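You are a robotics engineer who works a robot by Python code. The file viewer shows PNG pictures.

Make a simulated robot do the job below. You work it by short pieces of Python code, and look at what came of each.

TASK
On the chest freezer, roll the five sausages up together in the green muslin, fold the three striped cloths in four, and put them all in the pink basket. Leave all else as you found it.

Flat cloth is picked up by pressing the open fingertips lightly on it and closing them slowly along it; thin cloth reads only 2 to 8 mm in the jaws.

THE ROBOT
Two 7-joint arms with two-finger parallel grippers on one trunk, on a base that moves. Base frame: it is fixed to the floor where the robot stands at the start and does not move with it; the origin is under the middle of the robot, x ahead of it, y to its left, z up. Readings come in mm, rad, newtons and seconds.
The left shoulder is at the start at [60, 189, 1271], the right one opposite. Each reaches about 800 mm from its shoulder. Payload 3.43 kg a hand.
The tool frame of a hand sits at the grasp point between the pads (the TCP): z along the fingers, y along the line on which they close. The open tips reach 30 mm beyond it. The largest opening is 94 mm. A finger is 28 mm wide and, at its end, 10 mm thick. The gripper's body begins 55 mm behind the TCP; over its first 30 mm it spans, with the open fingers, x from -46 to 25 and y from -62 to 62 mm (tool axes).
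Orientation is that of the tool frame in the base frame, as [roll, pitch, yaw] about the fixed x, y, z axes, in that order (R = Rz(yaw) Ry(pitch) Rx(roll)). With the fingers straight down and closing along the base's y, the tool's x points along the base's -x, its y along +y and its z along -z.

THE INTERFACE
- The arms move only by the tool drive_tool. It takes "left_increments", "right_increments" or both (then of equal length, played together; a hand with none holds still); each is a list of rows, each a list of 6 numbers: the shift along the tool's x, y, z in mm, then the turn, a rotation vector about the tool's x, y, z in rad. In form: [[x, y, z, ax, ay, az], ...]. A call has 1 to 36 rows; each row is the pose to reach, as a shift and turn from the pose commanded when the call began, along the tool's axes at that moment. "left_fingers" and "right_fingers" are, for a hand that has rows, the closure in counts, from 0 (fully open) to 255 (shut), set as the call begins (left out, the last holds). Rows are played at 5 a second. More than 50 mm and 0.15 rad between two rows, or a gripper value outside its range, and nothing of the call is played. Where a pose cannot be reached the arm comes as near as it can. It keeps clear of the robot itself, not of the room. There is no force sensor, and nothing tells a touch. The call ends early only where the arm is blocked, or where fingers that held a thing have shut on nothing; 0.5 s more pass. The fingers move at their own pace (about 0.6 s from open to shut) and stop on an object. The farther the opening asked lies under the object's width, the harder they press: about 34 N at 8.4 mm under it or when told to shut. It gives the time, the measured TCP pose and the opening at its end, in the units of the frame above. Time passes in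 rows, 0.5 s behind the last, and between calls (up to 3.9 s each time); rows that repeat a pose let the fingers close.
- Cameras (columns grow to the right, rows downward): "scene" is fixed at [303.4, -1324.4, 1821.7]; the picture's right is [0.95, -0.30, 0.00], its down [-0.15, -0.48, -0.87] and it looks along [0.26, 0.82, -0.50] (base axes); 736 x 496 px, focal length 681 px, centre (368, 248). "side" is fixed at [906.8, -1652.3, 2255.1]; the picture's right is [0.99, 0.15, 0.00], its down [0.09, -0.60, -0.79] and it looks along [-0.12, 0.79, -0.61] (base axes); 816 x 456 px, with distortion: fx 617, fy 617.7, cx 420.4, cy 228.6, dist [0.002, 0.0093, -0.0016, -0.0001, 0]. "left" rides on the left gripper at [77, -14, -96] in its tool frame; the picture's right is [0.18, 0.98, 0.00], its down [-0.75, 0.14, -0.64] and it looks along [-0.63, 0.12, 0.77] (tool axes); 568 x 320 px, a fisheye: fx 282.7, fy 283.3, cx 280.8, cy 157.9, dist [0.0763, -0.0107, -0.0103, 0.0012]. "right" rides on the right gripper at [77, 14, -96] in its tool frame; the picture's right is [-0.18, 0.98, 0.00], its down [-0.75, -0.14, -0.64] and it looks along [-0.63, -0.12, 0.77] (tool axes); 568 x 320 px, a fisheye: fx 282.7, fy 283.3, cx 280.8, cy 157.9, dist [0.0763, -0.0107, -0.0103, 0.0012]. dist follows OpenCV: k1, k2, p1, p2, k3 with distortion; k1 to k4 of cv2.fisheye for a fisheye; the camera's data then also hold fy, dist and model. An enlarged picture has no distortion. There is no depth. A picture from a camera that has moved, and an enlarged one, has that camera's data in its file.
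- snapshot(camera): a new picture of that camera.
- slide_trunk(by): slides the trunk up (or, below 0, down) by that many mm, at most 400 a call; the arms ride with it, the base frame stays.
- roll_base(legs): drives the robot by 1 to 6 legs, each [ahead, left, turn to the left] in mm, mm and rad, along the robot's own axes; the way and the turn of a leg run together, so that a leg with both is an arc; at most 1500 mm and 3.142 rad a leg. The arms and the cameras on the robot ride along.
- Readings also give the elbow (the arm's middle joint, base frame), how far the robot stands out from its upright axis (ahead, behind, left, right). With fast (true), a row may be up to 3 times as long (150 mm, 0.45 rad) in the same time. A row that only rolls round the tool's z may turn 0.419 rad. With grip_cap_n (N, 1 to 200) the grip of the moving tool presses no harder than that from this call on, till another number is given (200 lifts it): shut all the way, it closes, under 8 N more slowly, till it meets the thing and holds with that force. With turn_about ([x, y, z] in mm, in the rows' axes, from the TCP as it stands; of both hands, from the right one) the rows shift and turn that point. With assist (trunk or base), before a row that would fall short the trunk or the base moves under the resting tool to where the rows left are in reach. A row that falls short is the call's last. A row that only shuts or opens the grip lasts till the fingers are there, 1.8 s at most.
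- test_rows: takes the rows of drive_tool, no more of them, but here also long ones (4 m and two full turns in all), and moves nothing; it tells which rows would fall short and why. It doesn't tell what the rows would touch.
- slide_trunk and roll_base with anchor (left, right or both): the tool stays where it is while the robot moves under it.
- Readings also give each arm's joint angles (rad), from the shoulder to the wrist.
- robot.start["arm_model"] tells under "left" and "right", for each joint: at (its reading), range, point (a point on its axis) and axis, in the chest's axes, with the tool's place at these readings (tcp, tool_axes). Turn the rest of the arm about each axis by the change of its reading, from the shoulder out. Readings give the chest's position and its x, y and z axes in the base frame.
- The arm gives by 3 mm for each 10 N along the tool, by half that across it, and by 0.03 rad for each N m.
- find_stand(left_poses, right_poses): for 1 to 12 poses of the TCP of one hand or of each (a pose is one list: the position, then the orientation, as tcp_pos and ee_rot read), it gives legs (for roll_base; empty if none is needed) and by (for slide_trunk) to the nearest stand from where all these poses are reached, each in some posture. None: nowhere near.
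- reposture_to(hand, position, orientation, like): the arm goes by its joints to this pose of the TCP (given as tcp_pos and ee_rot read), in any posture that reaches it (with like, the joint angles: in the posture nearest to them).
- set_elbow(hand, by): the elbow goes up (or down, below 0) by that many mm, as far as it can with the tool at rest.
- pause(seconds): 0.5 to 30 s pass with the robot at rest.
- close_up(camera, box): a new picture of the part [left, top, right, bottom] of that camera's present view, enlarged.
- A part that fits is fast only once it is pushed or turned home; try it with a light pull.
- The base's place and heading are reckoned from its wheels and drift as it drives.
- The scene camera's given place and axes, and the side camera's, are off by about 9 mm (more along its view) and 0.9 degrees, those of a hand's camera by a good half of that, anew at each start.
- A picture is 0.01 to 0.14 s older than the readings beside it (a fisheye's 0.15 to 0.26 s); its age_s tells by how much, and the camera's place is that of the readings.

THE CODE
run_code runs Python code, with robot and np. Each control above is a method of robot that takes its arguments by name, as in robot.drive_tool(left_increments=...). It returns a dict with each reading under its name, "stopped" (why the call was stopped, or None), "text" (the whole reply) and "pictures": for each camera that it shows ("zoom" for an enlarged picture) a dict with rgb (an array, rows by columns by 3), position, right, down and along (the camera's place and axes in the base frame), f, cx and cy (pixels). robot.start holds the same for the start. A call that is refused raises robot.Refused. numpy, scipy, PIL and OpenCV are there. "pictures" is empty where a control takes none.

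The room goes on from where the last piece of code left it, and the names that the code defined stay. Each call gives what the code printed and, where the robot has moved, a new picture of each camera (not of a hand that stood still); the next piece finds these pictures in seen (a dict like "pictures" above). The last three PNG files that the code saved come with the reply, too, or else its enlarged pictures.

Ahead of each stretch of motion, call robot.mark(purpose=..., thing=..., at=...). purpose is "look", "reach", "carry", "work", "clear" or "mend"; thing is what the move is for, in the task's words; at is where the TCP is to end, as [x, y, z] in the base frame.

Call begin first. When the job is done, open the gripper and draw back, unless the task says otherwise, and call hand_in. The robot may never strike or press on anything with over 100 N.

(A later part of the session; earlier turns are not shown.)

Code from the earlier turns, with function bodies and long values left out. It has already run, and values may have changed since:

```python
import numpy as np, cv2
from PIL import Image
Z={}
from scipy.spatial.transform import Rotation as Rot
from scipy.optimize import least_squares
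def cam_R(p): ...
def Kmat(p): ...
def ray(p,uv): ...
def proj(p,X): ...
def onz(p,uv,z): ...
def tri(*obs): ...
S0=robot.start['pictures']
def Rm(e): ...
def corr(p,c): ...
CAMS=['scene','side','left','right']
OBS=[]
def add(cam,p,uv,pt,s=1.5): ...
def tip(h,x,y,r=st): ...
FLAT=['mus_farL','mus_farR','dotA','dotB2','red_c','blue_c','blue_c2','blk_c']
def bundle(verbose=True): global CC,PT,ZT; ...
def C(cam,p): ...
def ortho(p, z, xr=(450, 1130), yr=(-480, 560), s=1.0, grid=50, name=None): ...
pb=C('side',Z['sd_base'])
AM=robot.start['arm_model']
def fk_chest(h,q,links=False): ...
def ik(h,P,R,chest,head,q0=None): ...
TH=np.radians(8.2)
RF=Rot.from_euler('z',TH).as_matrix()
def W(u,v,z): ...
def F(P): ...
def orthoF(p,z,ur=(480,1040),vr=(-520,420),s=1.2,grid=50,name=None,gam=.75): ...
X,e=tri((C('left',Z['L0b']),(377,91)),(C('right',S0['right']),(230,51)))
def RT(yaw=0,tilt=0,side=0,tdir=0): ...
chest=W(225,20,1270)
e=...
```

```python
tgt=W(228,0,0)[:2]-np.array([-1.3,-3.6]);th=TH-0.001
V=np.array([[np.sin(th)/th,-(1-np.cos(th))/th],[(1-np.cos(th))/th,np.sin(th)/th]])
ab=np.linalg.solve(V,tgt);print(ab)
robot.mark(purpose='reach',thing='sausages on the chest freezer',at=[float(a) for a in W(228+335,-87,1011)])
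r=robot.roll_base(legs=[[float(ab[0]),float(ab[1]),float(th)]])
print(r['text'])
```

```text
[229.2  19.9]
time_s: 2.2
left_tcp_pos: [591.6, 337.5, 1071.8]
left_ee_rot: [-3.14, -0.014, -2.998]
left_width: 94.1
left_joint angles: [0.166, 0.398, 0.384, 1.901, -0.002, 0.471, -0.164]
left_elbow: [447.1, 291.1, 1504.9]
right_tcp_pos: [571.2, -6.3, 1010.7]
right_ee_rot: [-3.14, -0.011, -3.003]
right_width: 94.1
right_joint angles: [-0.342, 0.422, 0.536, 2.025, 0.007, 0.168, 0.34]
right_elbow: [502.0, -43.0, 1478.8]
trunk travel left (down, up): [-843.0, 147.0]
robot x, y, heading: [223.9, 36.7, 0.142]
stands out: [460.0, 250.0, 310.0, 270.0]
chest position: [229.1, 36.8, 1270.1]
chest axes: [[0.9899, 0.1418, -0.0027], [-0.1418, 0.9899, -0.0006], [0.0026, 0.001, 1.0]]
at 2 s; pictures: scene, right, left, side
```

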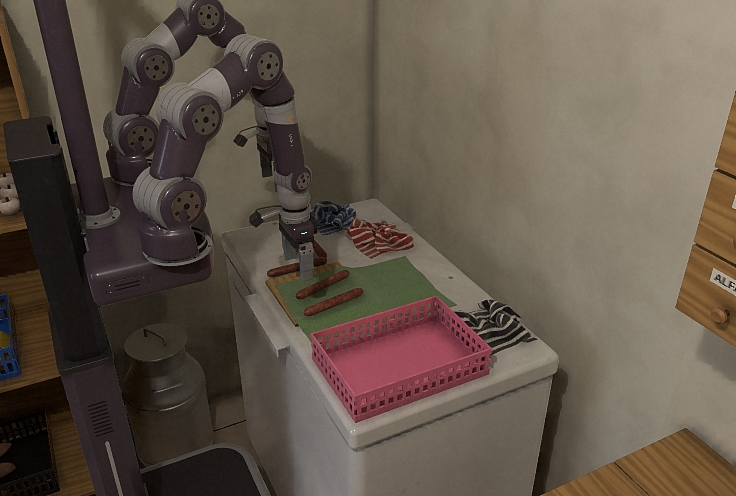

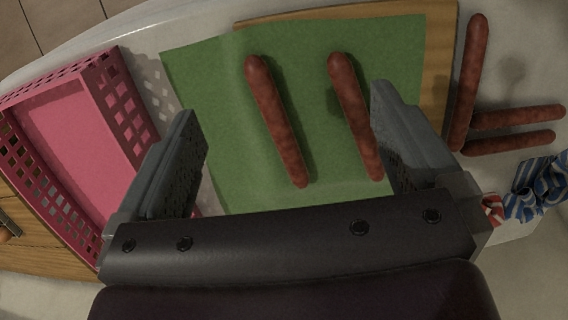

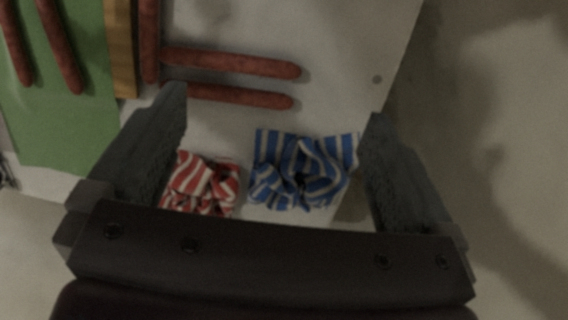

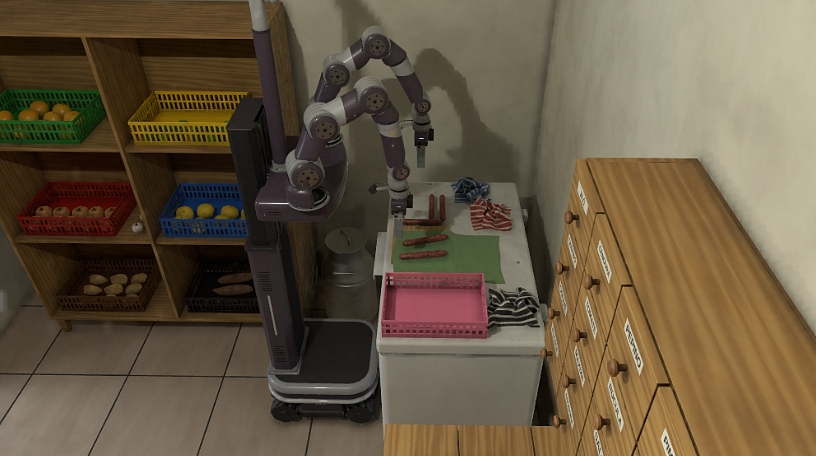

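```python
r1=r
def cu(cam,box): return robot.close_up(camera=cam,box=[float(b) for b in box])['pictures']['zoom']
Z['R1']=cu('right',[150,0,470,225])
Z['L1']=cu('left',[150,40,410,230])
Z['sd_g1']=cu('side',[355,135,475,250])
```

```text
at 2 s; pictures: 019_zoom.png, 020_zoom.png, 021_zoom.png
```

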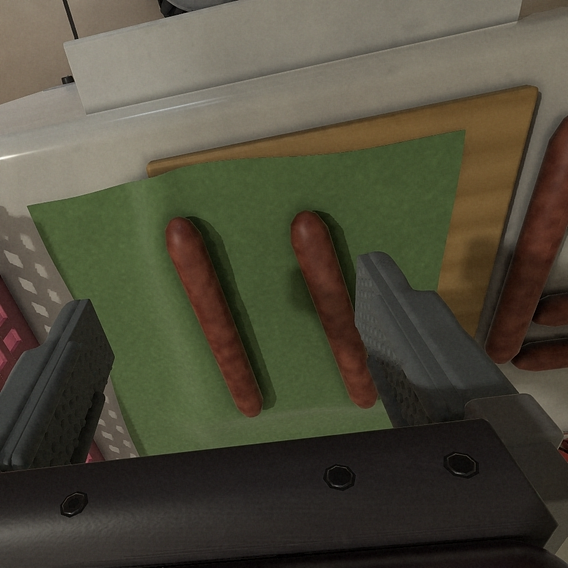

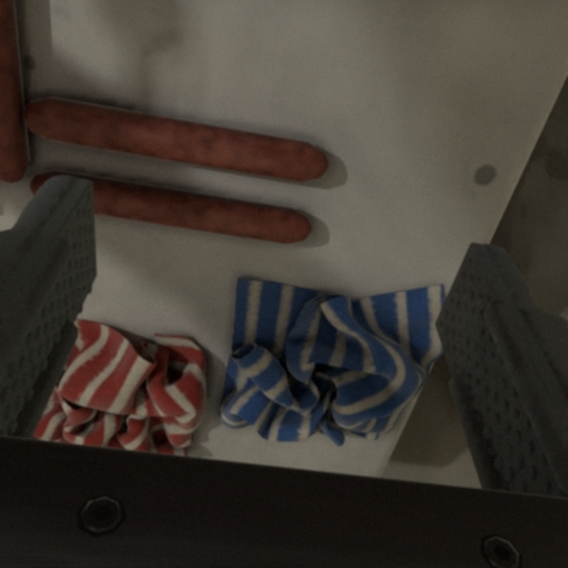

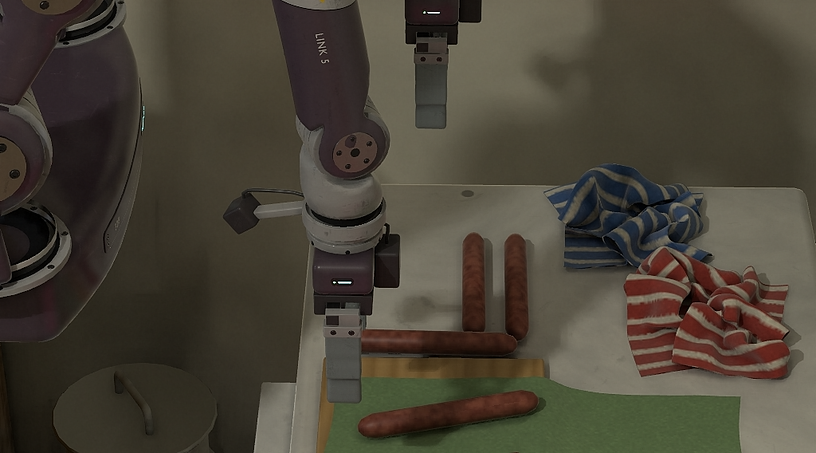

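```python
Z['sc_g1']=cu('scene',[220,150,370,290])
Z['L1b']=cu('left',[0,0,200,200])
Z['R1b']=cu('right',[400,0,568,240])
for h in('left','right'):
    pts=[tip(h,x,-57,r1) for x in(-14,14)]
    print(h,proj(C('scene',Z['sc_g1']),pts),proj(C('side',Z['sd_g1']),pts),sep='\n')
for k,cam in [('R1','right'),('L1','left'),('L1b','left'),('R1b','right')]:
    for n,X in PT.items():
        uv=proj(C(cam,Z[k]),X)
        if 0<uv[0]<568 and 0<uv[1]<568: print(k,n,uv)
```

```text
left
[[338.8 141.4]
 [303.2 148.4]]
[[447.4 127.9]
 [417.6 127.4]]
right
[[433.3 454. ]
 [392.4 464.5]]
[[361.6 400.5]
 [328.5 399.9]]
R1 bask_fL [103.9 550.3]
R1 board_fL [457.4 385. ]
R1 board_nL [536.   75.2]
R1 dotA [260.1 539.7]
R1 mus_farL [383.6 505.8]
R1 mus_farR [159.5 526. ]
R1 mus_nearL [456.4 122. ]
R1 red_c [422.7 450.3]
L1 blue_c [444.7 280.1]
L1 blue_c2 [238.4 272.4]
L1 dotB2 [491.1 168.6]
L1b blk_c [  5.9 481.2]
L1b board_fL [454.6 330.8]
L1b dotA [313.6 494.7]
L1b mus_farL [443.5 479. ]
L1b mus_farR [165.8 443.3]
L1b red_c [461.5 414.6]
R1b blue_c [501.3 345.8]
R1b blue_c2 [280.3 391.8]
R1b board_fL [ 78.2 401.8]
R1b board_nL [158.6  85. ]
R1b mus_farL [  2.8 525.3]
R1b mus_nearL [ 77.2 132.9]
R1b red_c [ 42.7 468.5]
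at 2 s; pictures: 022_zoom.png, 023_zoom.png, 024_zoom.png
```

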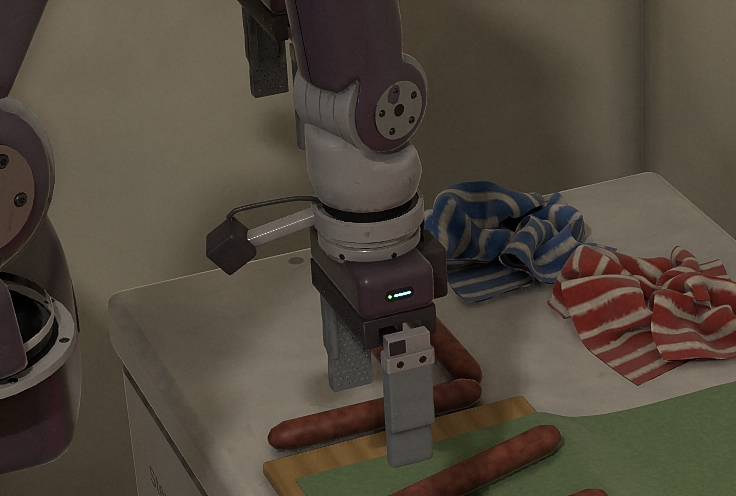

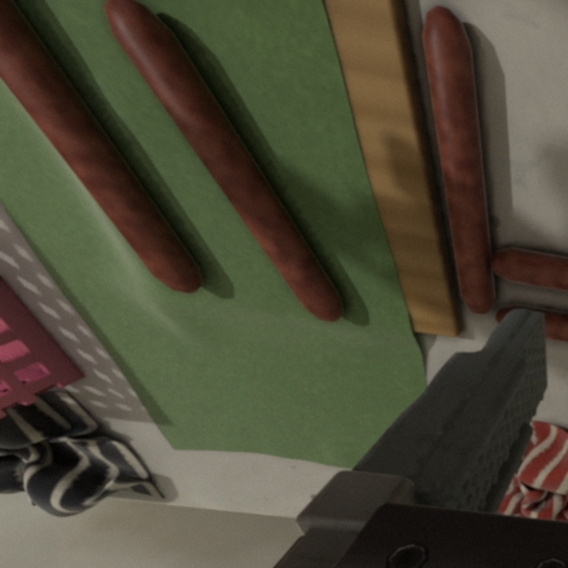

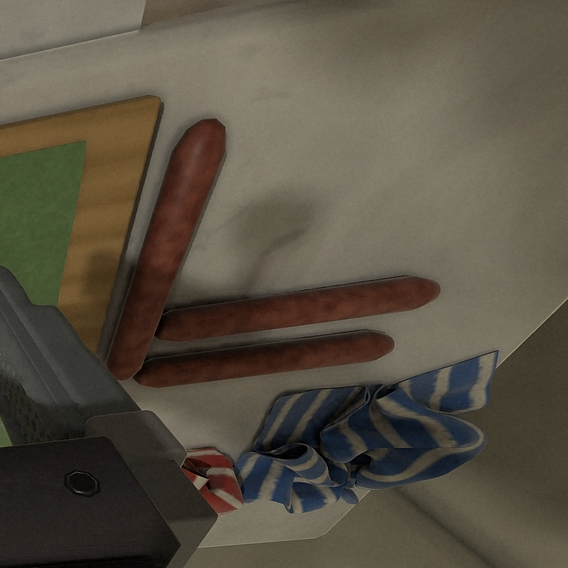

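```python
OBS=[o+(0,) if len(o)==5 else o for o in OBS]
EP=1
def add(cam,p,uv,pt,s=1.5,ep=None): OBS.append((cam,{k:v for k,v in p.items() if k!='rgb'},np.array(uv,float),pt,s,EP if ep is None else ep))
def Dm(d):
    return Rot.from_euler('z',d[2]).as_matrix(),np.array([d[0],d[1],0])
PIV=np.array([700.,0,0])
def t2w(X,d): R,t=Dm(d);return (np.array(X)-PIV)@R.T+PIV+t
def w2t(X,d): R,t=Dm(d);return (np.array(X)-PIV-t)@R+PIV
def bundle(verbose=True):
    global CC,PT,ZT,DR
    names=sorted({o[3] for o in OBS if isinstance(o[3],str)})
    x0=[np.zeros(24),[846.],np.zeros(3*EP)];n0=25+3*EP
    for n in names: x0.append(PT[n] if n in PT else tri(*[(C0(o[0],o[1]),o[2]) for o in OBS if isinstance(o[3],str) and o[3]==n])[0])
    x0=np.concatenate(x0)
    def unp(x): return {c:x[6*i:6*i+6] for i,c in enumerate(CAMS)},{n:x[n0+3*i:n0+3+3*i] for i,n in enumerate(names)},[np.zeros(3)]+[x[25+3*i:28+3*i] for i in range(EP)]
    def res(x):
        r=[];Cc,P,D=unp(x)
        for cam,p,uv,pt,s,ep in OBS:
            hand=cam in('left','right')
            if isinstance(pt,str): X=w2t(P[pt],D[ep]) if hand else P[pt]
            else: X=pt if hand else t2w(pt,D[ep])
            r+=list((proj(corr(p,Cc[cam]),X)-uv)/s)
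        for c in CAMS:
            k=1 if c in('scene','side') else .6
            r+=list(Cc[c][:3]/(0.010*k))+list(Cc[c][3:]/(np.array([6,6,9])*k))
        for d in D[1:]: r+=list(d/np.array([8,8,.015]))
        for n in FLAT:
            if n in P: r.append((P[n][2]-x[24]-(0 if n.startswith('dot') else 2))/1.5)
        return np.array(r)
    s=least_squares(res,x0,loss='soft_l1',x_scale='jac')
    x=s.x;CC,PT,DR=unp(x);ZT=x[24]
    if verbose:
        r=res(x)
        for c in CAMS: print(c,np.degrees(CC[c][:3]).round(2).tolist(),CC[c][3:])
        print('ZT',ZT,'drift',[d.round(4).tolist() for d in DR])
        for n in names: print(n,F(w2t(PT[n],DR[EP])))
        for i,o in enumerate(OBS):
            if np.abs(r[2*i:2*i+2]).max()>1.3: print('res',o[0],o[2],o[3],r[2*i:2*i+2]*o[4])
def C0(cam,p): return corr(p,CC[cam])
def C(cam,p):
    q=corr(p,CC[cam])
    if cam in('scene','side'):
        R,t=Dm(DR[EP]);q['position']=w2t(q['position'],DR[EP])
        for k in('right','down','along'): q[k]=R.T@q[k]
    return q
add('side',Z['sd_g1'],(445,128.5),tip('left',-14,-57,r1),3);add('side',Z['sd_g1'],(416,128),tip('left',14,-57,r1),3)
add('side',Z['sd_g1'],(361,403),tip('right',-14,-57,r1),3);add('side',Z['sd_g1'],(329,402.5),tip('right',14,-57,r1),3)
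add('scene',Z['sc_g1'],(431,458),tip('right',-14,-57,r1),3);add('scene',Z['sc_g1'],(390,468),tip('right',14,-57,r1),3)
add('right',Z['R1'],(538,85),'board_nL',2.5);add('right',Z['R1'],(465,129),'mus_nearL',2)
add('right',Z['R1b'],(161,95),'board_nL',2.5);add('right',Z['R1b'],(86,140),'mus_nearL',2);add('right',Z['R1b'],(498,350),'blue_c',2)
add('left',Z['L1'],(443,284),'blue_c',2);add('left',Z['L1'],(238,277),'blue_c2',2);add('left',Z['L1'],(485,175),'dotB2',2)
add('left',Z['L1b'],(458,335),'board_fL',2.5);add('left',Z['L1b'],(172,448),'mus_farR',2)
add('right',Z['R1'],(27,206),'mus_nearR',2);add('left',Z['L0b'],(166,291),'mus_nearR',2,ep=0)
add('right',Z['R1'],(148,163),'board_nR',2.5);add('left',Z['L0b'],(256,288),'board_nR',2.5,ep=0)
FLAT.append('mus_nearR')
bundle()
for h,k in(('right','R1'),('left','L1')):
    print(h,proj(C(h,Z[k]),[tip(h,x,y,r1) for y in(-47,47) for x in(14,-14)]))
```

```text
scene [-0.42, 0.8, 0.5] [-6.   0.9 -1.2]
side [-0.12, -0.37, -0.18] [ 0.6 -2.7  6.3]
left [0.09, -0.43, 0.27] [ 0.3 -0.1 -1.6]
right [-0.07, 0.18, -0.52] [-0.7  1.4 -6.8]
ZT 846.8238544062382 drift [[0.0, 0.0, 0.0], [-2.0065, -1.5264, 0.0031]]
bask_fL [ 843.8 -250.1  915.7]
bask_fR [ 842.4 -468.5  917.1]
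bask_nL [ 524.2 -251.8  918.8]
bask_nR [ 523.1 -470.9  919. ]
bask_nRb [ 523.2 -473.9  853.3]
blk_c [1011.5 -423.1  849. ]
blue_c [749.5 380.8 848.2]
blue_c2 [767.7 240.3 849.8]
board_fL [742.   78.7 857.3]
board_nL [534.3  81.6 856. ]
board_nR [ 533.3 -125.4  860.4]
dotA [ 978.  -111.5  846.8]
dotB2 [669.7 378.8 847.4]
mus_farL [924.6  34.2 849. ]
mus_farR [ 923.1 -224.9  847.7]
mus_nearL [547.5  46.7 859.5]
mus_nearR [ 545.2 -210.4  849.1]
red_c [834.1  65.6 848.3]
right [[ 89.5 297.3]
 [115.5 357. ]
 [352.6 254.7]
 [350.6 323.4]]
left [[104.6 179.7]
 [107.8 275. ]
 [472.2 239.8]
 [435.2 322.6]]
at 2 s; pictures: none, as the robot has not moved
```

```python
for uv,(x,y) in zip([(93,181),(96,277),(470,244),(436,321)],[(14,-47),(-14,-47),(14,47),(-14,47)]): add('left',Z['L1'],uv,tip('left',x,y,r1),3)
for uv,(x,y) in zip([(89,299),(114,356),(357,256)],[(14,-47),(-14,-47),(14,47)]): add('right',Z['R1'],uv,tip('right',x,y,r1),3)
bundle()
from scipy.interpolate import PchipInterpolator, CubicHermiteSpline
LAST=r1
def meas(h,r=None):
    r=r or LAST;return np.array(r[h+'_tcp_pos'],float),Rm(r[h+'_ee_rot'])
CMD={h:meas(h) for h in('left','right')}
def cnt(w): return int(np.clip(round(255*(1-w/94.)),0,255))
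def plan(paths,v=38,w=0.11,hold=0,minrows=1):
    """paths: {hand:[(P_freezer,R_base[,speed]),...]} same number of waypoints; returns rows and absolute poses"""
    n=len(next(iter(paths.values())))
    Ps={h:np.array([F(CMD[h][0])]+[np.array(q[0],float) for q in p]) for h,p in paths.items()}
    Rs={}
    for h,p in paths.items():
        Rs[h]=np.array([np.zeros(3)]+[Rot.from_matrix(CMD[h][1].T@q[1]).as_rotvec() for q in p])
    dt=[]
    for i in range(n):
        t=0.4
        for h,p in paths.items():
            vv=p[i][2] if len(p[i])>2 else v
            ang=(Rot.from_rotvec(Rs[h][i]).inv()*Rot.from_rotvec(Rs[h][i+1])).magnitude()
            t=max(t,np.linalg.norm(Ps[h][i+1]-Ps[h][i])/vv,ang/w)
        dt.append(t)
    dt=np.array(dt);dt[0]+=.6;dt[-1]+=.6
    T=np.r_[0,np.cumsum(dt)];N=max(minrows,int(np.ceil(T[-1])))
    while True:
        ts=np.linspace(0,T[-1],N+1);out={};ok=True
        for h in paths:
            Y=np.c_[Ps[h],Rs[h]]
            d=PchipInterpolator(T,Y).derivative()(T);d[0]*=0.3;d[-1]=0
            S=CubicHermiteSpline(T,Y,d)(ts)
            P=S[:,:3]@RF.T;rv=S[:,3:]
            dp=np.linalg.norm(np.diff(P,axis=0),axis=1).max();da=(Rot.from_rotvec(rv[:-1]).inv()*Rot.from_rotvec(rv[1:])).magnitude().max()
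            if dp>49 or da>0.146 or np.linalg.norm(np.diff(rv,axis=0),axis=1).max()>0.148: ok=False
            rows=np.c_[(P[1:]-CMD[h][0])@CMD[h][1],rv[1:]]
            out[h]=np.vstack([rows]+[rows[-1:]]*hold)
        if ok: return out
        N+=1
def show(r=None):
    r=r or LAST
    for h in('left','right'):
        P,R=meas(h,r)
        print(h,'F',F(P),'cmd-err',RF.T@(P-CMD[h][0]),'rot',(RF.T@Rot.from_matrix(R@CMD[h][1].T).as_rotvec()).round(3).tolist(),'w',r[h+'_width'],'q',np.round(r[h+'_joint angles'],2).tolist())
    print('t',r['time_s'],'stopped',r['stopped'],'chest z',r['chest position'][2])
def play(rows,fing=None,quiet=False,**kw):
    global LAST
    N=len(next(iter(rows.values())))
    assert N<=36,N
    args={h+'_increments':np.round(x,4).tolist() for h,x in rows.items()}
    for h,wd in (fing or {}).items(): args[h+'_fingers']=cnt(wd)
    r=robot.drive_tool(**args,**kw);LAST=r
    for h,x in rows.items():
        P,R=CMD[h];CMD[h]=(P+R@x[-1,:3],R@Rot.from_rotvec(x[-1,3:]).as_matrix())
    if r['stopped']:
        print('STOPPED',r['text'])
        for h in rows: CMD[h]=meas(h)
    if not quiet: show()
    return r
def test(paths,**k):
    rows=plan(paths,**k)
    t=robot.test_rows(**{h+'_increments':np.round(x,4).tolist() for h,x in rows.items()})
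    print(len(next(iter(rows.values()))),'rows:',t['text']);return t
def go(paths,fing=None,v=38,w=0.11,hold=0,minrows=1,quiet=False,**kw):
    r=play(plan(paths,v,w,hold,minrows),fing,quiet,**kw)
    if r['stopped']: raise RuntimeError('stopped')
    return r
def grip(fing,n=1,quiet=False,**kw):
    return play({h:np.zeros((n,6)) for h in fing},fing,quiet,**kw)
def mark(p,t,at): robot.mark(purpose=p,thing=t,at=[round(float(a),1) for a in W(*at)])
a=orthoF(C('right',robot.snapshot(camera='right')['pictures']['right']),870,ur=(520,760),vr=(-240,160),s=2.5,grid=20,name='o1.png')
a=orthoF(C('left',Z['L1b']),870,ur=(520,760),vr=(-240,160),s=2.5,grid=20,name='o2.png')
a=orthoF(C('left',robot.snapshot(camera='left')['pictures']['left']),858,ur=(520,900),vr=(40,420),s=2.2,grid=20,name='o3.png')
```

```text
scene [-0.46, 0.82, 0.52] [-6.3 -0.  -1.2]
side [-0.16, -0.36, -0.15] [ 0.3 -3.9  5.4]
left [0.02, -0.65, 0.24] [ 2.5 -1.2  1.2]
right [-0.01, 0.27, -0.49] [-1.1  1.  -5.4]
ZT 845.7785836690845 drift [[0.0, 0.0, 0.0], [-1.9966, -1.3182, 0.0028]]
bask_fL [ 844.2 -250.   914.9]
bask_fR [ 842.5 -468.9  916.8]
bask_nL [ 524.3 -251.8  918.4]
bask_nR [ 523.1 -471.1  918.7]
bask_nRb [ 523.2 -474.1  852.9]
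blk_c [1012. -423.  848.]
blue_c [749.7 381.  847.3]
blue_c2 [768.  240.7 848.6]
board_fL [742.4  79.5 856. ]
board_nL [534.7  82.  854.5]
board_nR [ 533.9 -125.6  858.1]
dotA [ 978.5 -111.3  845.8]
dotB2 [670.1 378.9 846.5]
mus_farL [925.   34.4 848. ]
mus_farR [ 923.6 -224.7  846.7]
mus_nearL [547.6  46.2 859.1]
mus_nearR [ 545.5 -210.   848. ]
red_c [834.5  65.9 847.2]
res left [436. 321.] [ 598.3  385.9 1041.5] [-3.5  4.5]
at 2 s; pictures: o1.png, o2.png, o3.png
```

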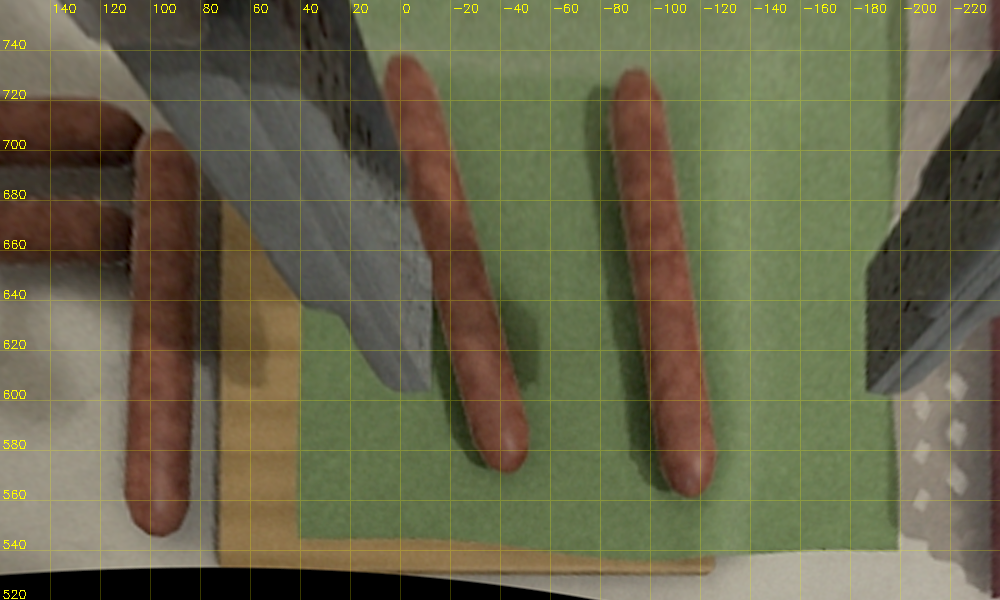

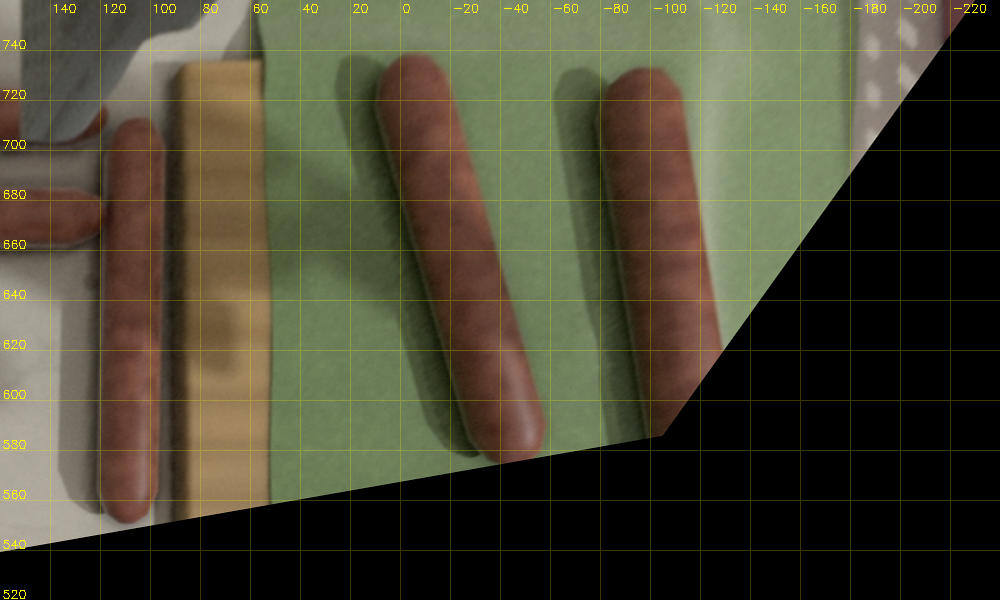

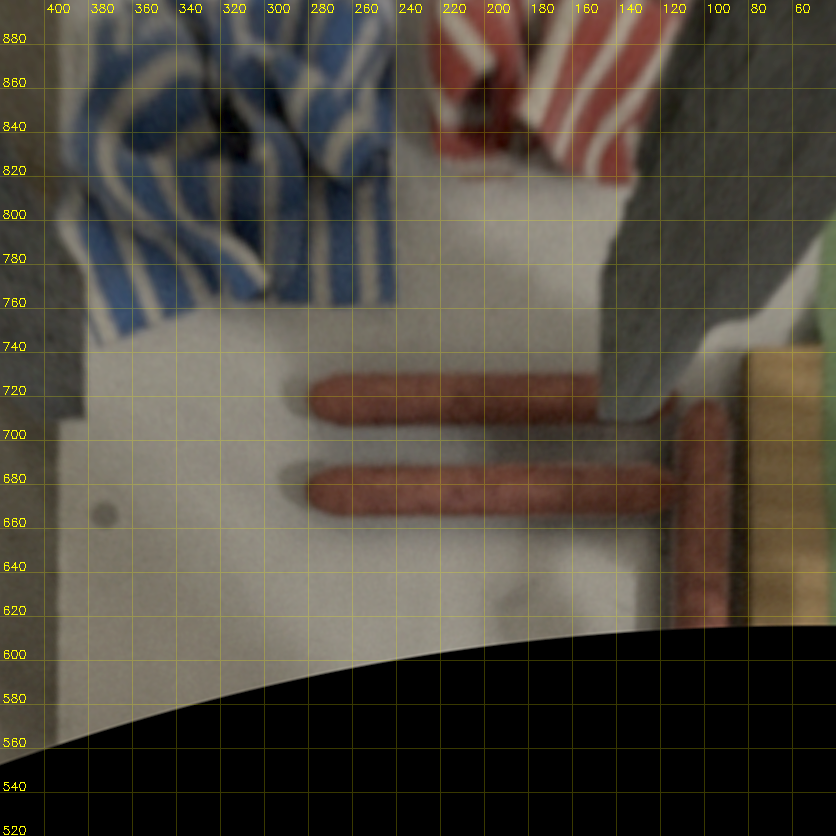

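```python
mark('reach','sausage on the muslin',(647,-105,892))
R=RT(7.4)
go({'right':[((640,-104,940),R),((647,-105,892),R,18)]},fing={'right':42})
def look(h,box=None):
    p=cu(h,box or ([150,20,430,230]));return p
p=look('right');p2=cu('side',[385,205,475,275])
```

```text
left F [ 632.1  249.3 1072.2] cmd-err [-1.6 -0.4  0.4] rot [-0.0, -0.002, -0.001] w 94.1 q [0.17, 0.39, 0.38, 1.9, -0.0, 0.47, -0.16]
right F [ 645.6 -105.5  892.8] cmd-err [-1.4 -0.5  0.8] rot [-0.002, 0.002, -0.006] w 42.2 q [-0.22, 0.9, 0.51, 1.57, -0.01, 0.16, 0.11]
t 4.5 stopped None chest z 1270.5
at 5 s; pictures: scene, right, side, 028_zoom.png, 029_zoom.png
```

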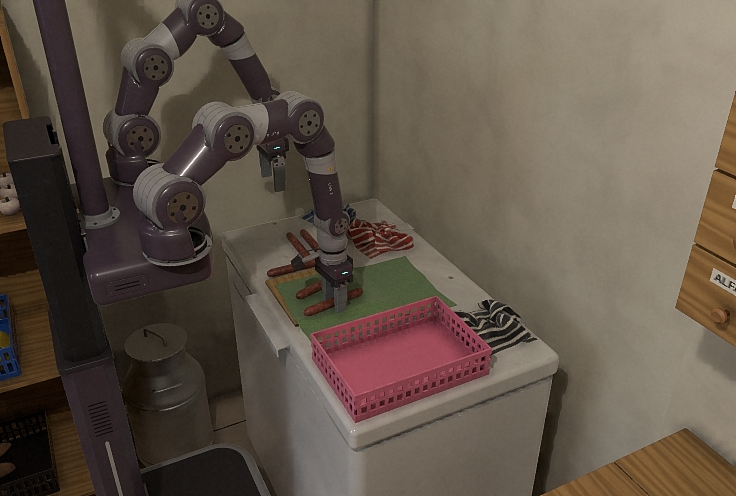

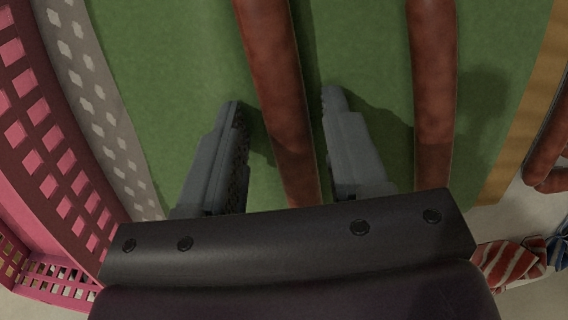

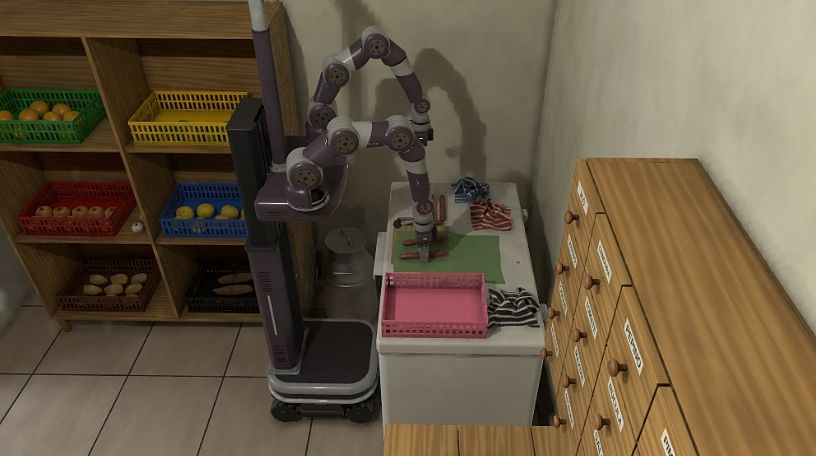

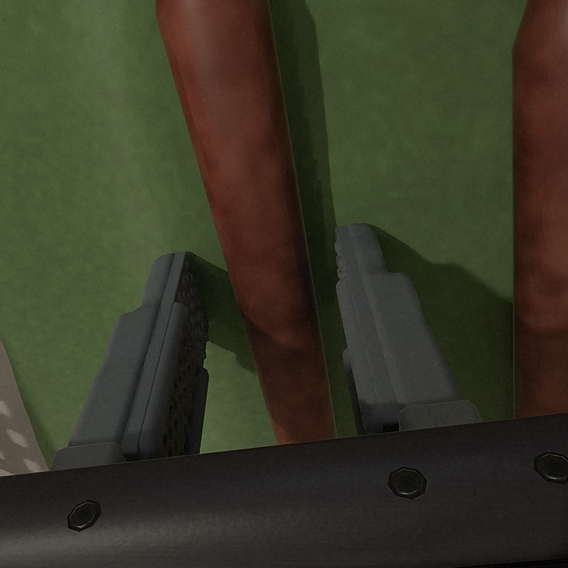

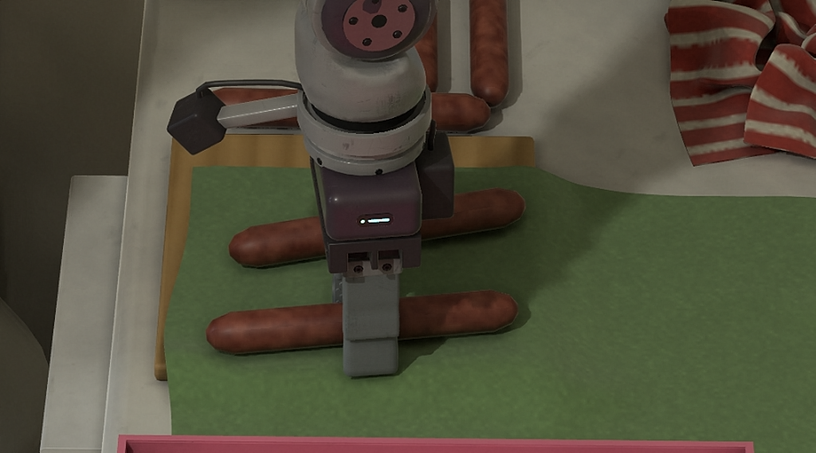

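```python
go({'right':[((647,-103,893),R)]},fing={'right':0},grip_cap_n=12,hold=3)
mark('carry','sausage',(686,-200,985))
RL=RT(14.5)
go({'right':[((647,-103,935),R),((665,-160,985),RT(55)),((686,-200,985),RT(90)),((686,-200,985),RT(90))],
    'left':[((636,215,1060),RT(2)),((648,70,1000),RT(10)),((655,-18,940),RL),((655,-20,893),RL,18)]},fing={'left':42})
p=look('left');p2=cu('side',[375,185,495,285])
```

```text
left F [ 632.1  249.3 1072.3] cmd-err [-1.6 -0.4  0.5] rot [-0.0, -0.002, -0.001] w 94.1 q [0.17, 0.39, 0.38, 1.9, -0.0, 0.47, -0.16]
right F [ 645.2 -103.9  894.1] cmd-err [-1.8 -0.9  1.1] rot [-0.001, -0.002, -0.004] w 22.7 q [-0.23, 0.9, 0.51, 1.58, -0.01, 0.16, 0.12]
t 6.3 stopped None chest z 1270.5
left F [653.3 -21.3 894.6] cmd-err [-1.7 -1.3  1.6] rot [0.003, -0.003, -0.001] w 42.2 q [-0.53, 1.01, 0.41, 1.38, -0.01, 0.34, 0.8]
right F [ 683.6 -200.6  986.2] cmd-err [-2.4 -0.6  1.2] rot [-0.006, 0.0, -0.001] w 22.7 q [0.03, 0.7, 0.42, 1.64, -0.01, 0.38, -1.59]
t 11.1 stopped None chest z 1270.2
at 11 s; pictures: scene, right, left, side, 033_zoom.png, 034_zoom.png
```

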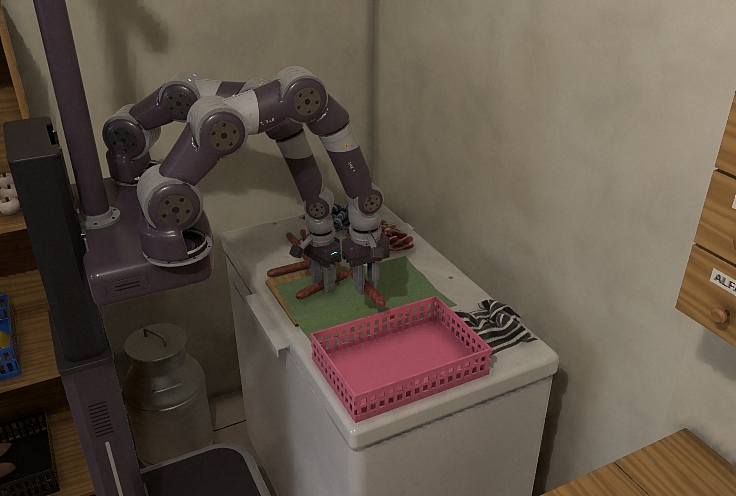

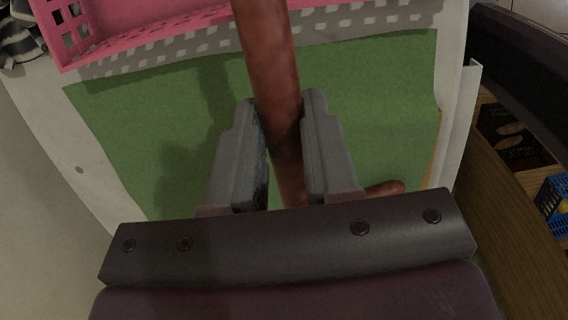

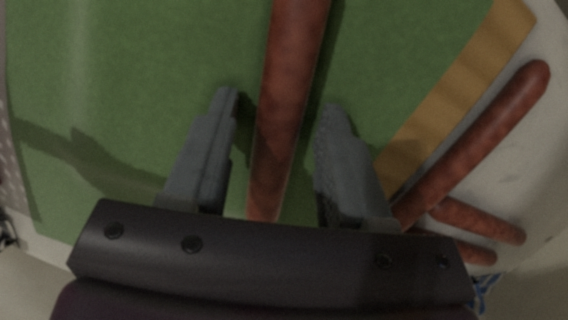

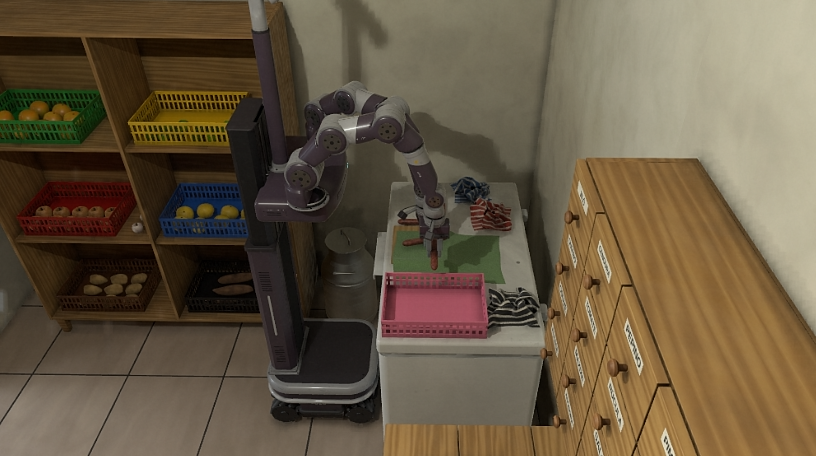

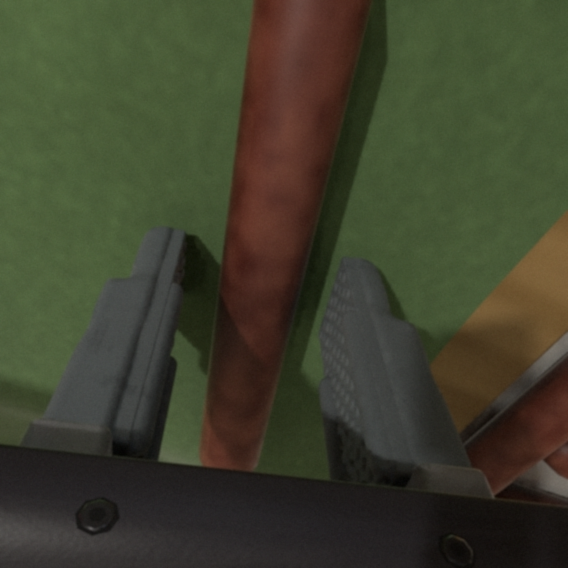

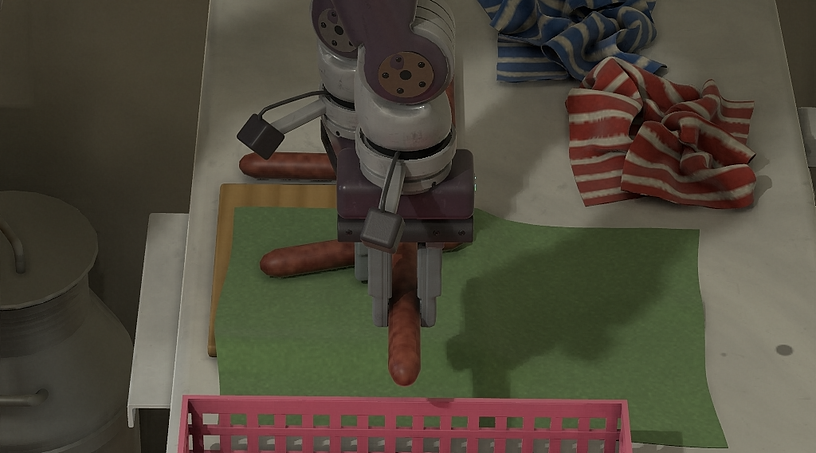

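```python
mark('reach','second sausage',(655,-21,893))
go({'left':[((655,-21,892.5),RL)]},fing={'left':0},grip_cap_n=12,hold=3,quiet=True)
print(LAST['left_width'])
mark('carry','sausages onto the muslin',(723,-83,893))
go({'left':[((655,-21,935),RL),((665,70,965),RT(-30)),((680,120,970),RT(-70)),((688,120,970),RT(-90))],
    'right':[((688,-200,985),RT(90)),((705,-165,965),RT(90)),((722,-88,925),RT(90)),((723,-83,893.5),RT(90),14)]})
p=look('right');p2=cu('side',[375,185,495,285])
```

```text
22.7
left F [686.2 119.1 971.3] cmd-err [-1.8 -0.9  1.3] rot [-0.004, -0.004, 0.0] w 22.7 q [-0.18, 0.74, 0.44, 1.58, 0.0, 0.38, -1.4]
right F [721.1 -83.2 894.8] cmd-err [-1.9 -0.2  1.3] rot [0.002, -0.002, -0.001] w 22.7 q [-0.24, 1.07, 0.37, 1.3, 0.0, 0.41, -1.34]
t 18.7 stopped None chest z 1270.2
at 19 s; pictures: scene, right, left, side, 038_zoom.png, 039_zoom.png
```

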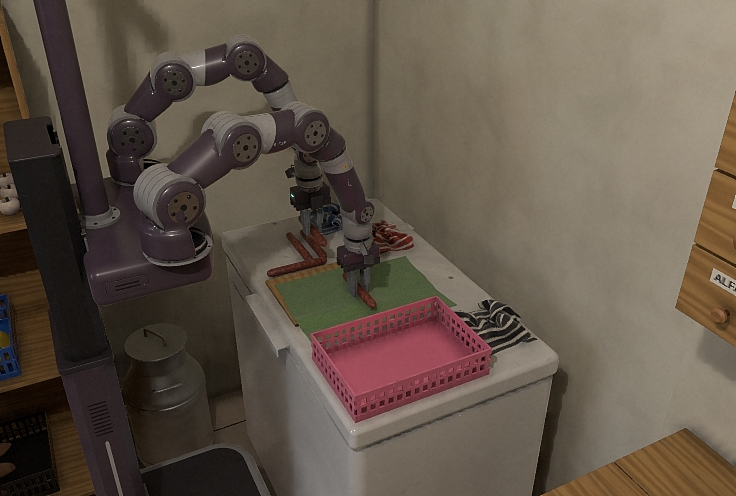

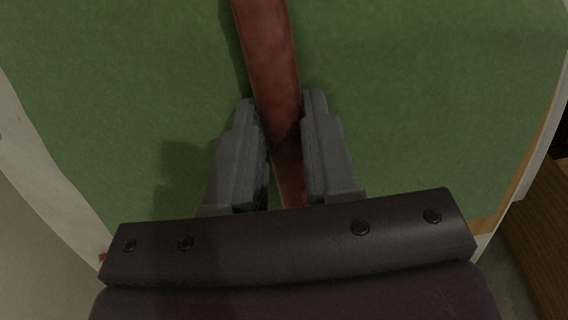

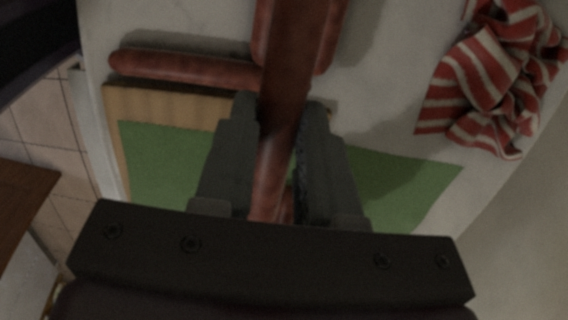

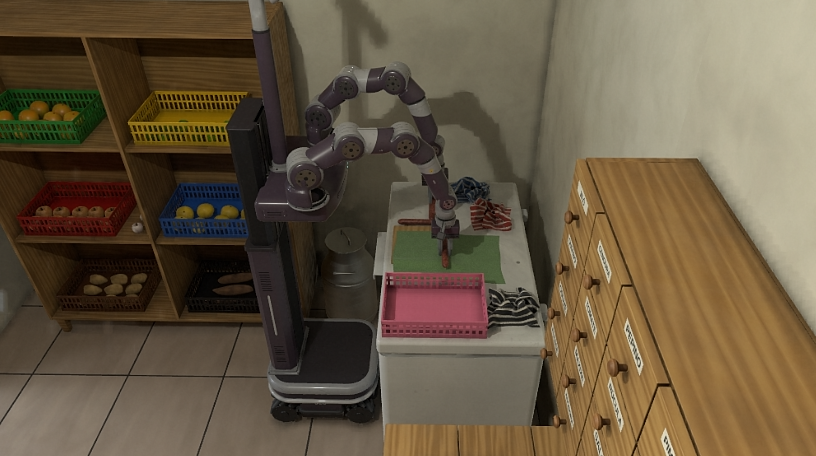

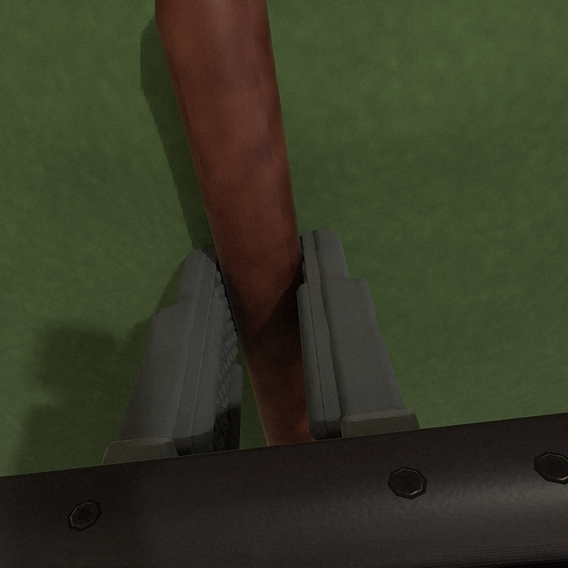

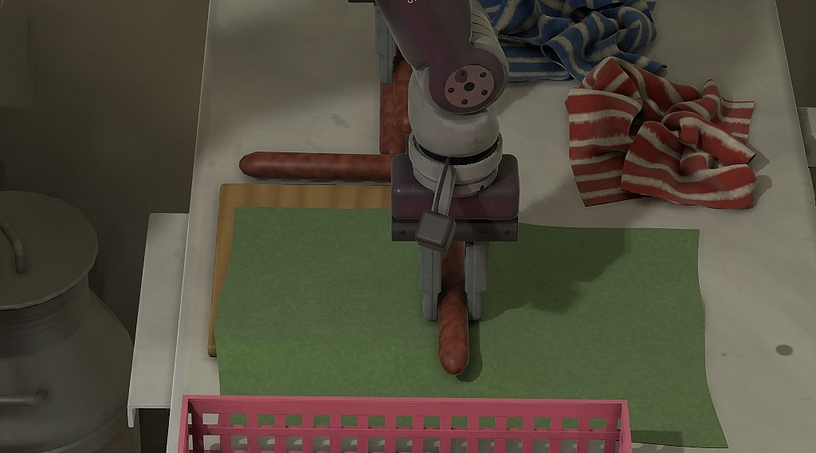

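```python
mark('clear','first sausage',(690,-270,1000))
grip({'right':30},quiet=True)
go({'right':[((723,-83,930),RT(90),20),((705,-190,985),RT(90)),((690,-270,1000),RT(90))],
    'left':[((688,115,970),RT(-90)),((688,10,955),RT(-90)),((688,-85,925),RT(-90))]})
pl=robot.snapshot(camera='left')['pictures']['left'];pr=robot.snapshot(camera='right')['pictures']['right']
orthoF(C('right',pr),869,ur=(600,800),vr=(-240,60),s=2.5,grid=20,name='o1.png')
orthoF(C('left',pl),869,ur=(600,800),vr=(-240,60),s=2.5,grid=20,name='o2.png')
p2=cu('side',[385,205,475,275]);Image.fromarray(p2['rgb']).save('o3.png')
```

```text
left F [685.6 -85.6 926.3] cmd-err [-2.4 -0.6  1.3] rot [0.002, -0.006, 0.0] w 22.7 q [-0.61, 1.09, 0.3, 1.17, -0.01, 0.58, -0.95]
right F [ 687.2 -271.4 1001.2] cmd-err [-2.8 -1.4  1.2] rot [0.005, -0.002, -0.001] w 29.4 q [0.21, 0.68, 0.41, 1.6, 0.01, 0.44, -1.79]
t 22.3 stopped None chest z 1270.1
at 22 s; pictures: scene, right, left, side, o1.png, o2.png, o3.png
```

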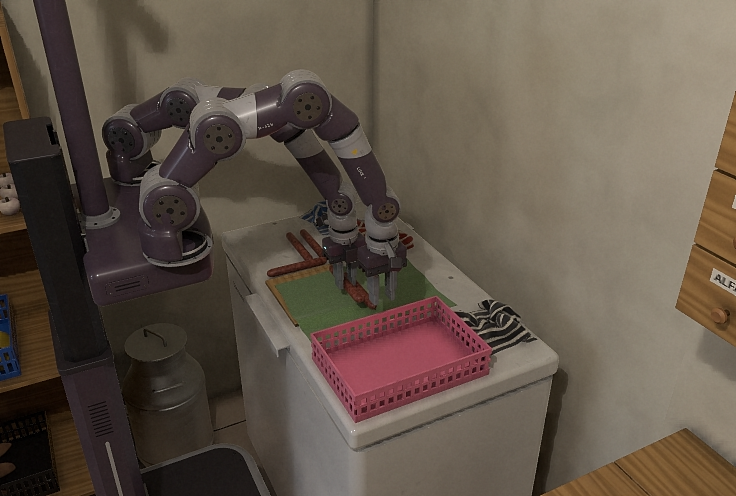

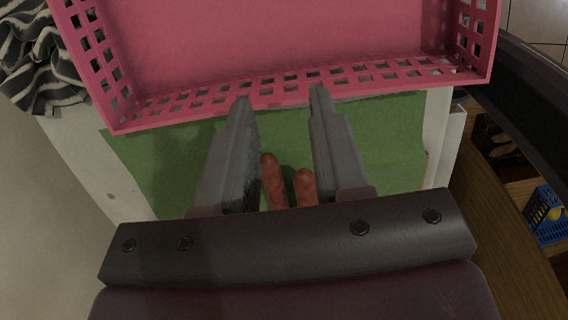

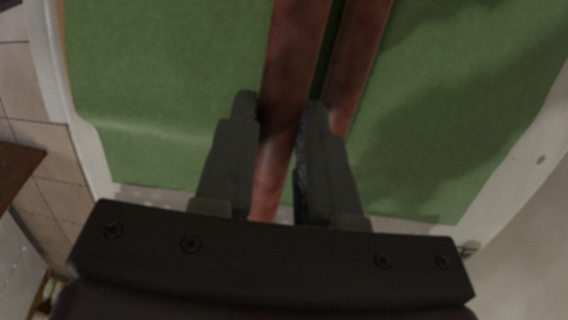

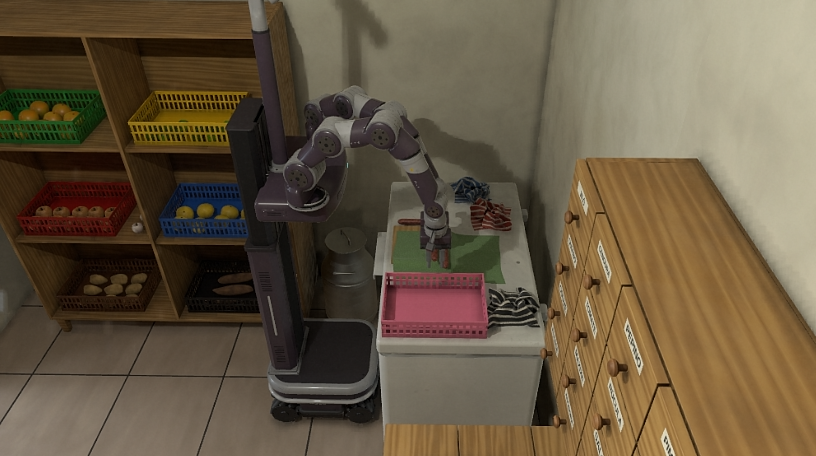

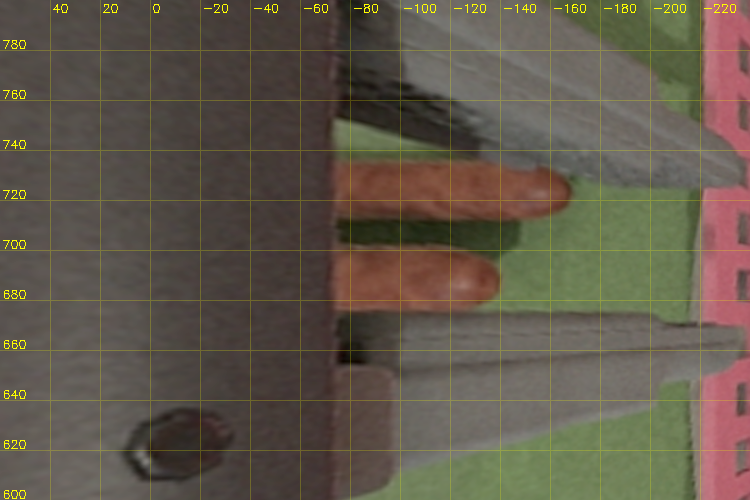

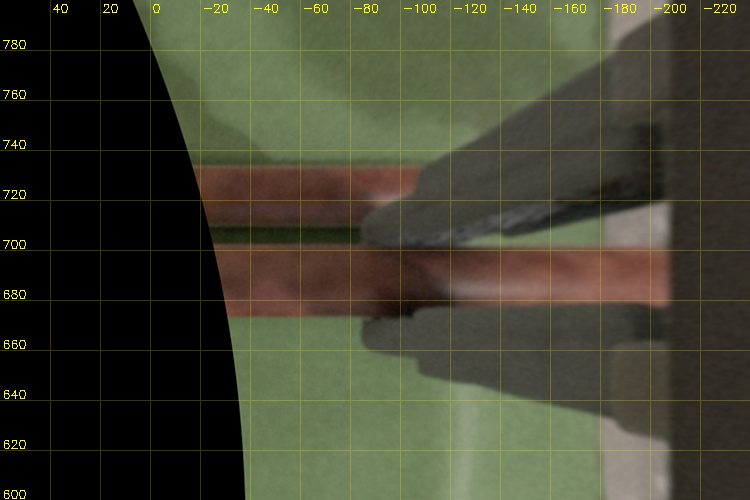

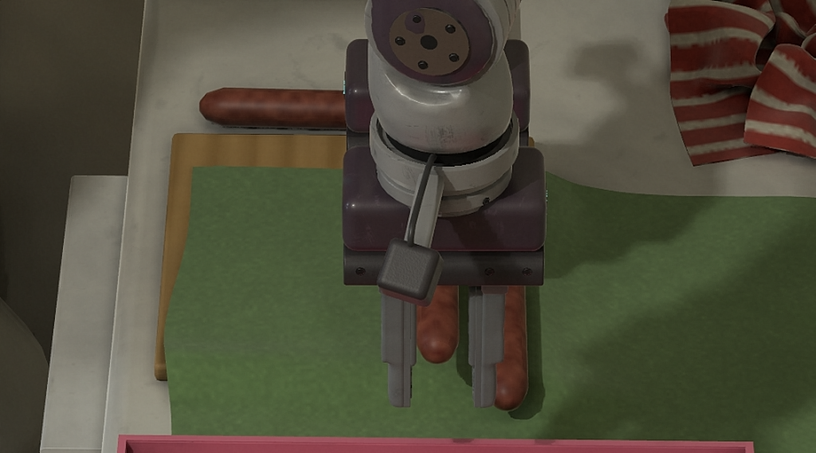

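```python
mark('carry','second sausage',(690,-85,892.5))
go({'left':[((690,-85,892.5),RT(-90),12)]},quiet=True)
grip({'left':28},quiet=True)
mark('reach','third sausage',(636,106,915))
go({'left':[((690,-85,925),RT(-90),18),((665,10,945),RT(-45)),((638,100,935),RT(-3)),((636,106,910),RT(-1),15)]},fing={'left':28})
pl=cu('left',[170,0,400,200])
orthoF(C('left',pl),857,ur=(560,740),vr=(40,170),s=4,grid=10,name='o1.png')
p2=cu('side',[385,195,475,275]);Image.fromarray(p2['rgb']).save('o3.png')
```

```text
left F [634.  105.7 911.5] cmd-err [-2.  -0.3  1.5] rot [0.002, -0.002, -0.005] w 27.5 q [-0.24, 0.83, 0.53, 1.64, -0.01, 0.14, 0.23]
right F [ 688.  -270.4 1001.1] cmd-err [-2.  -0.4  1.1] rot [0.005, -0.002, -0.001] w 29.4 q [0.21, 0.67, 0.45, 1.57, 0.01, 0.45, -1.79]
t 28.5 stopped None chest z 1272.5
at 29 s; pictures: scene, left, side, o1.png, o3.png
```

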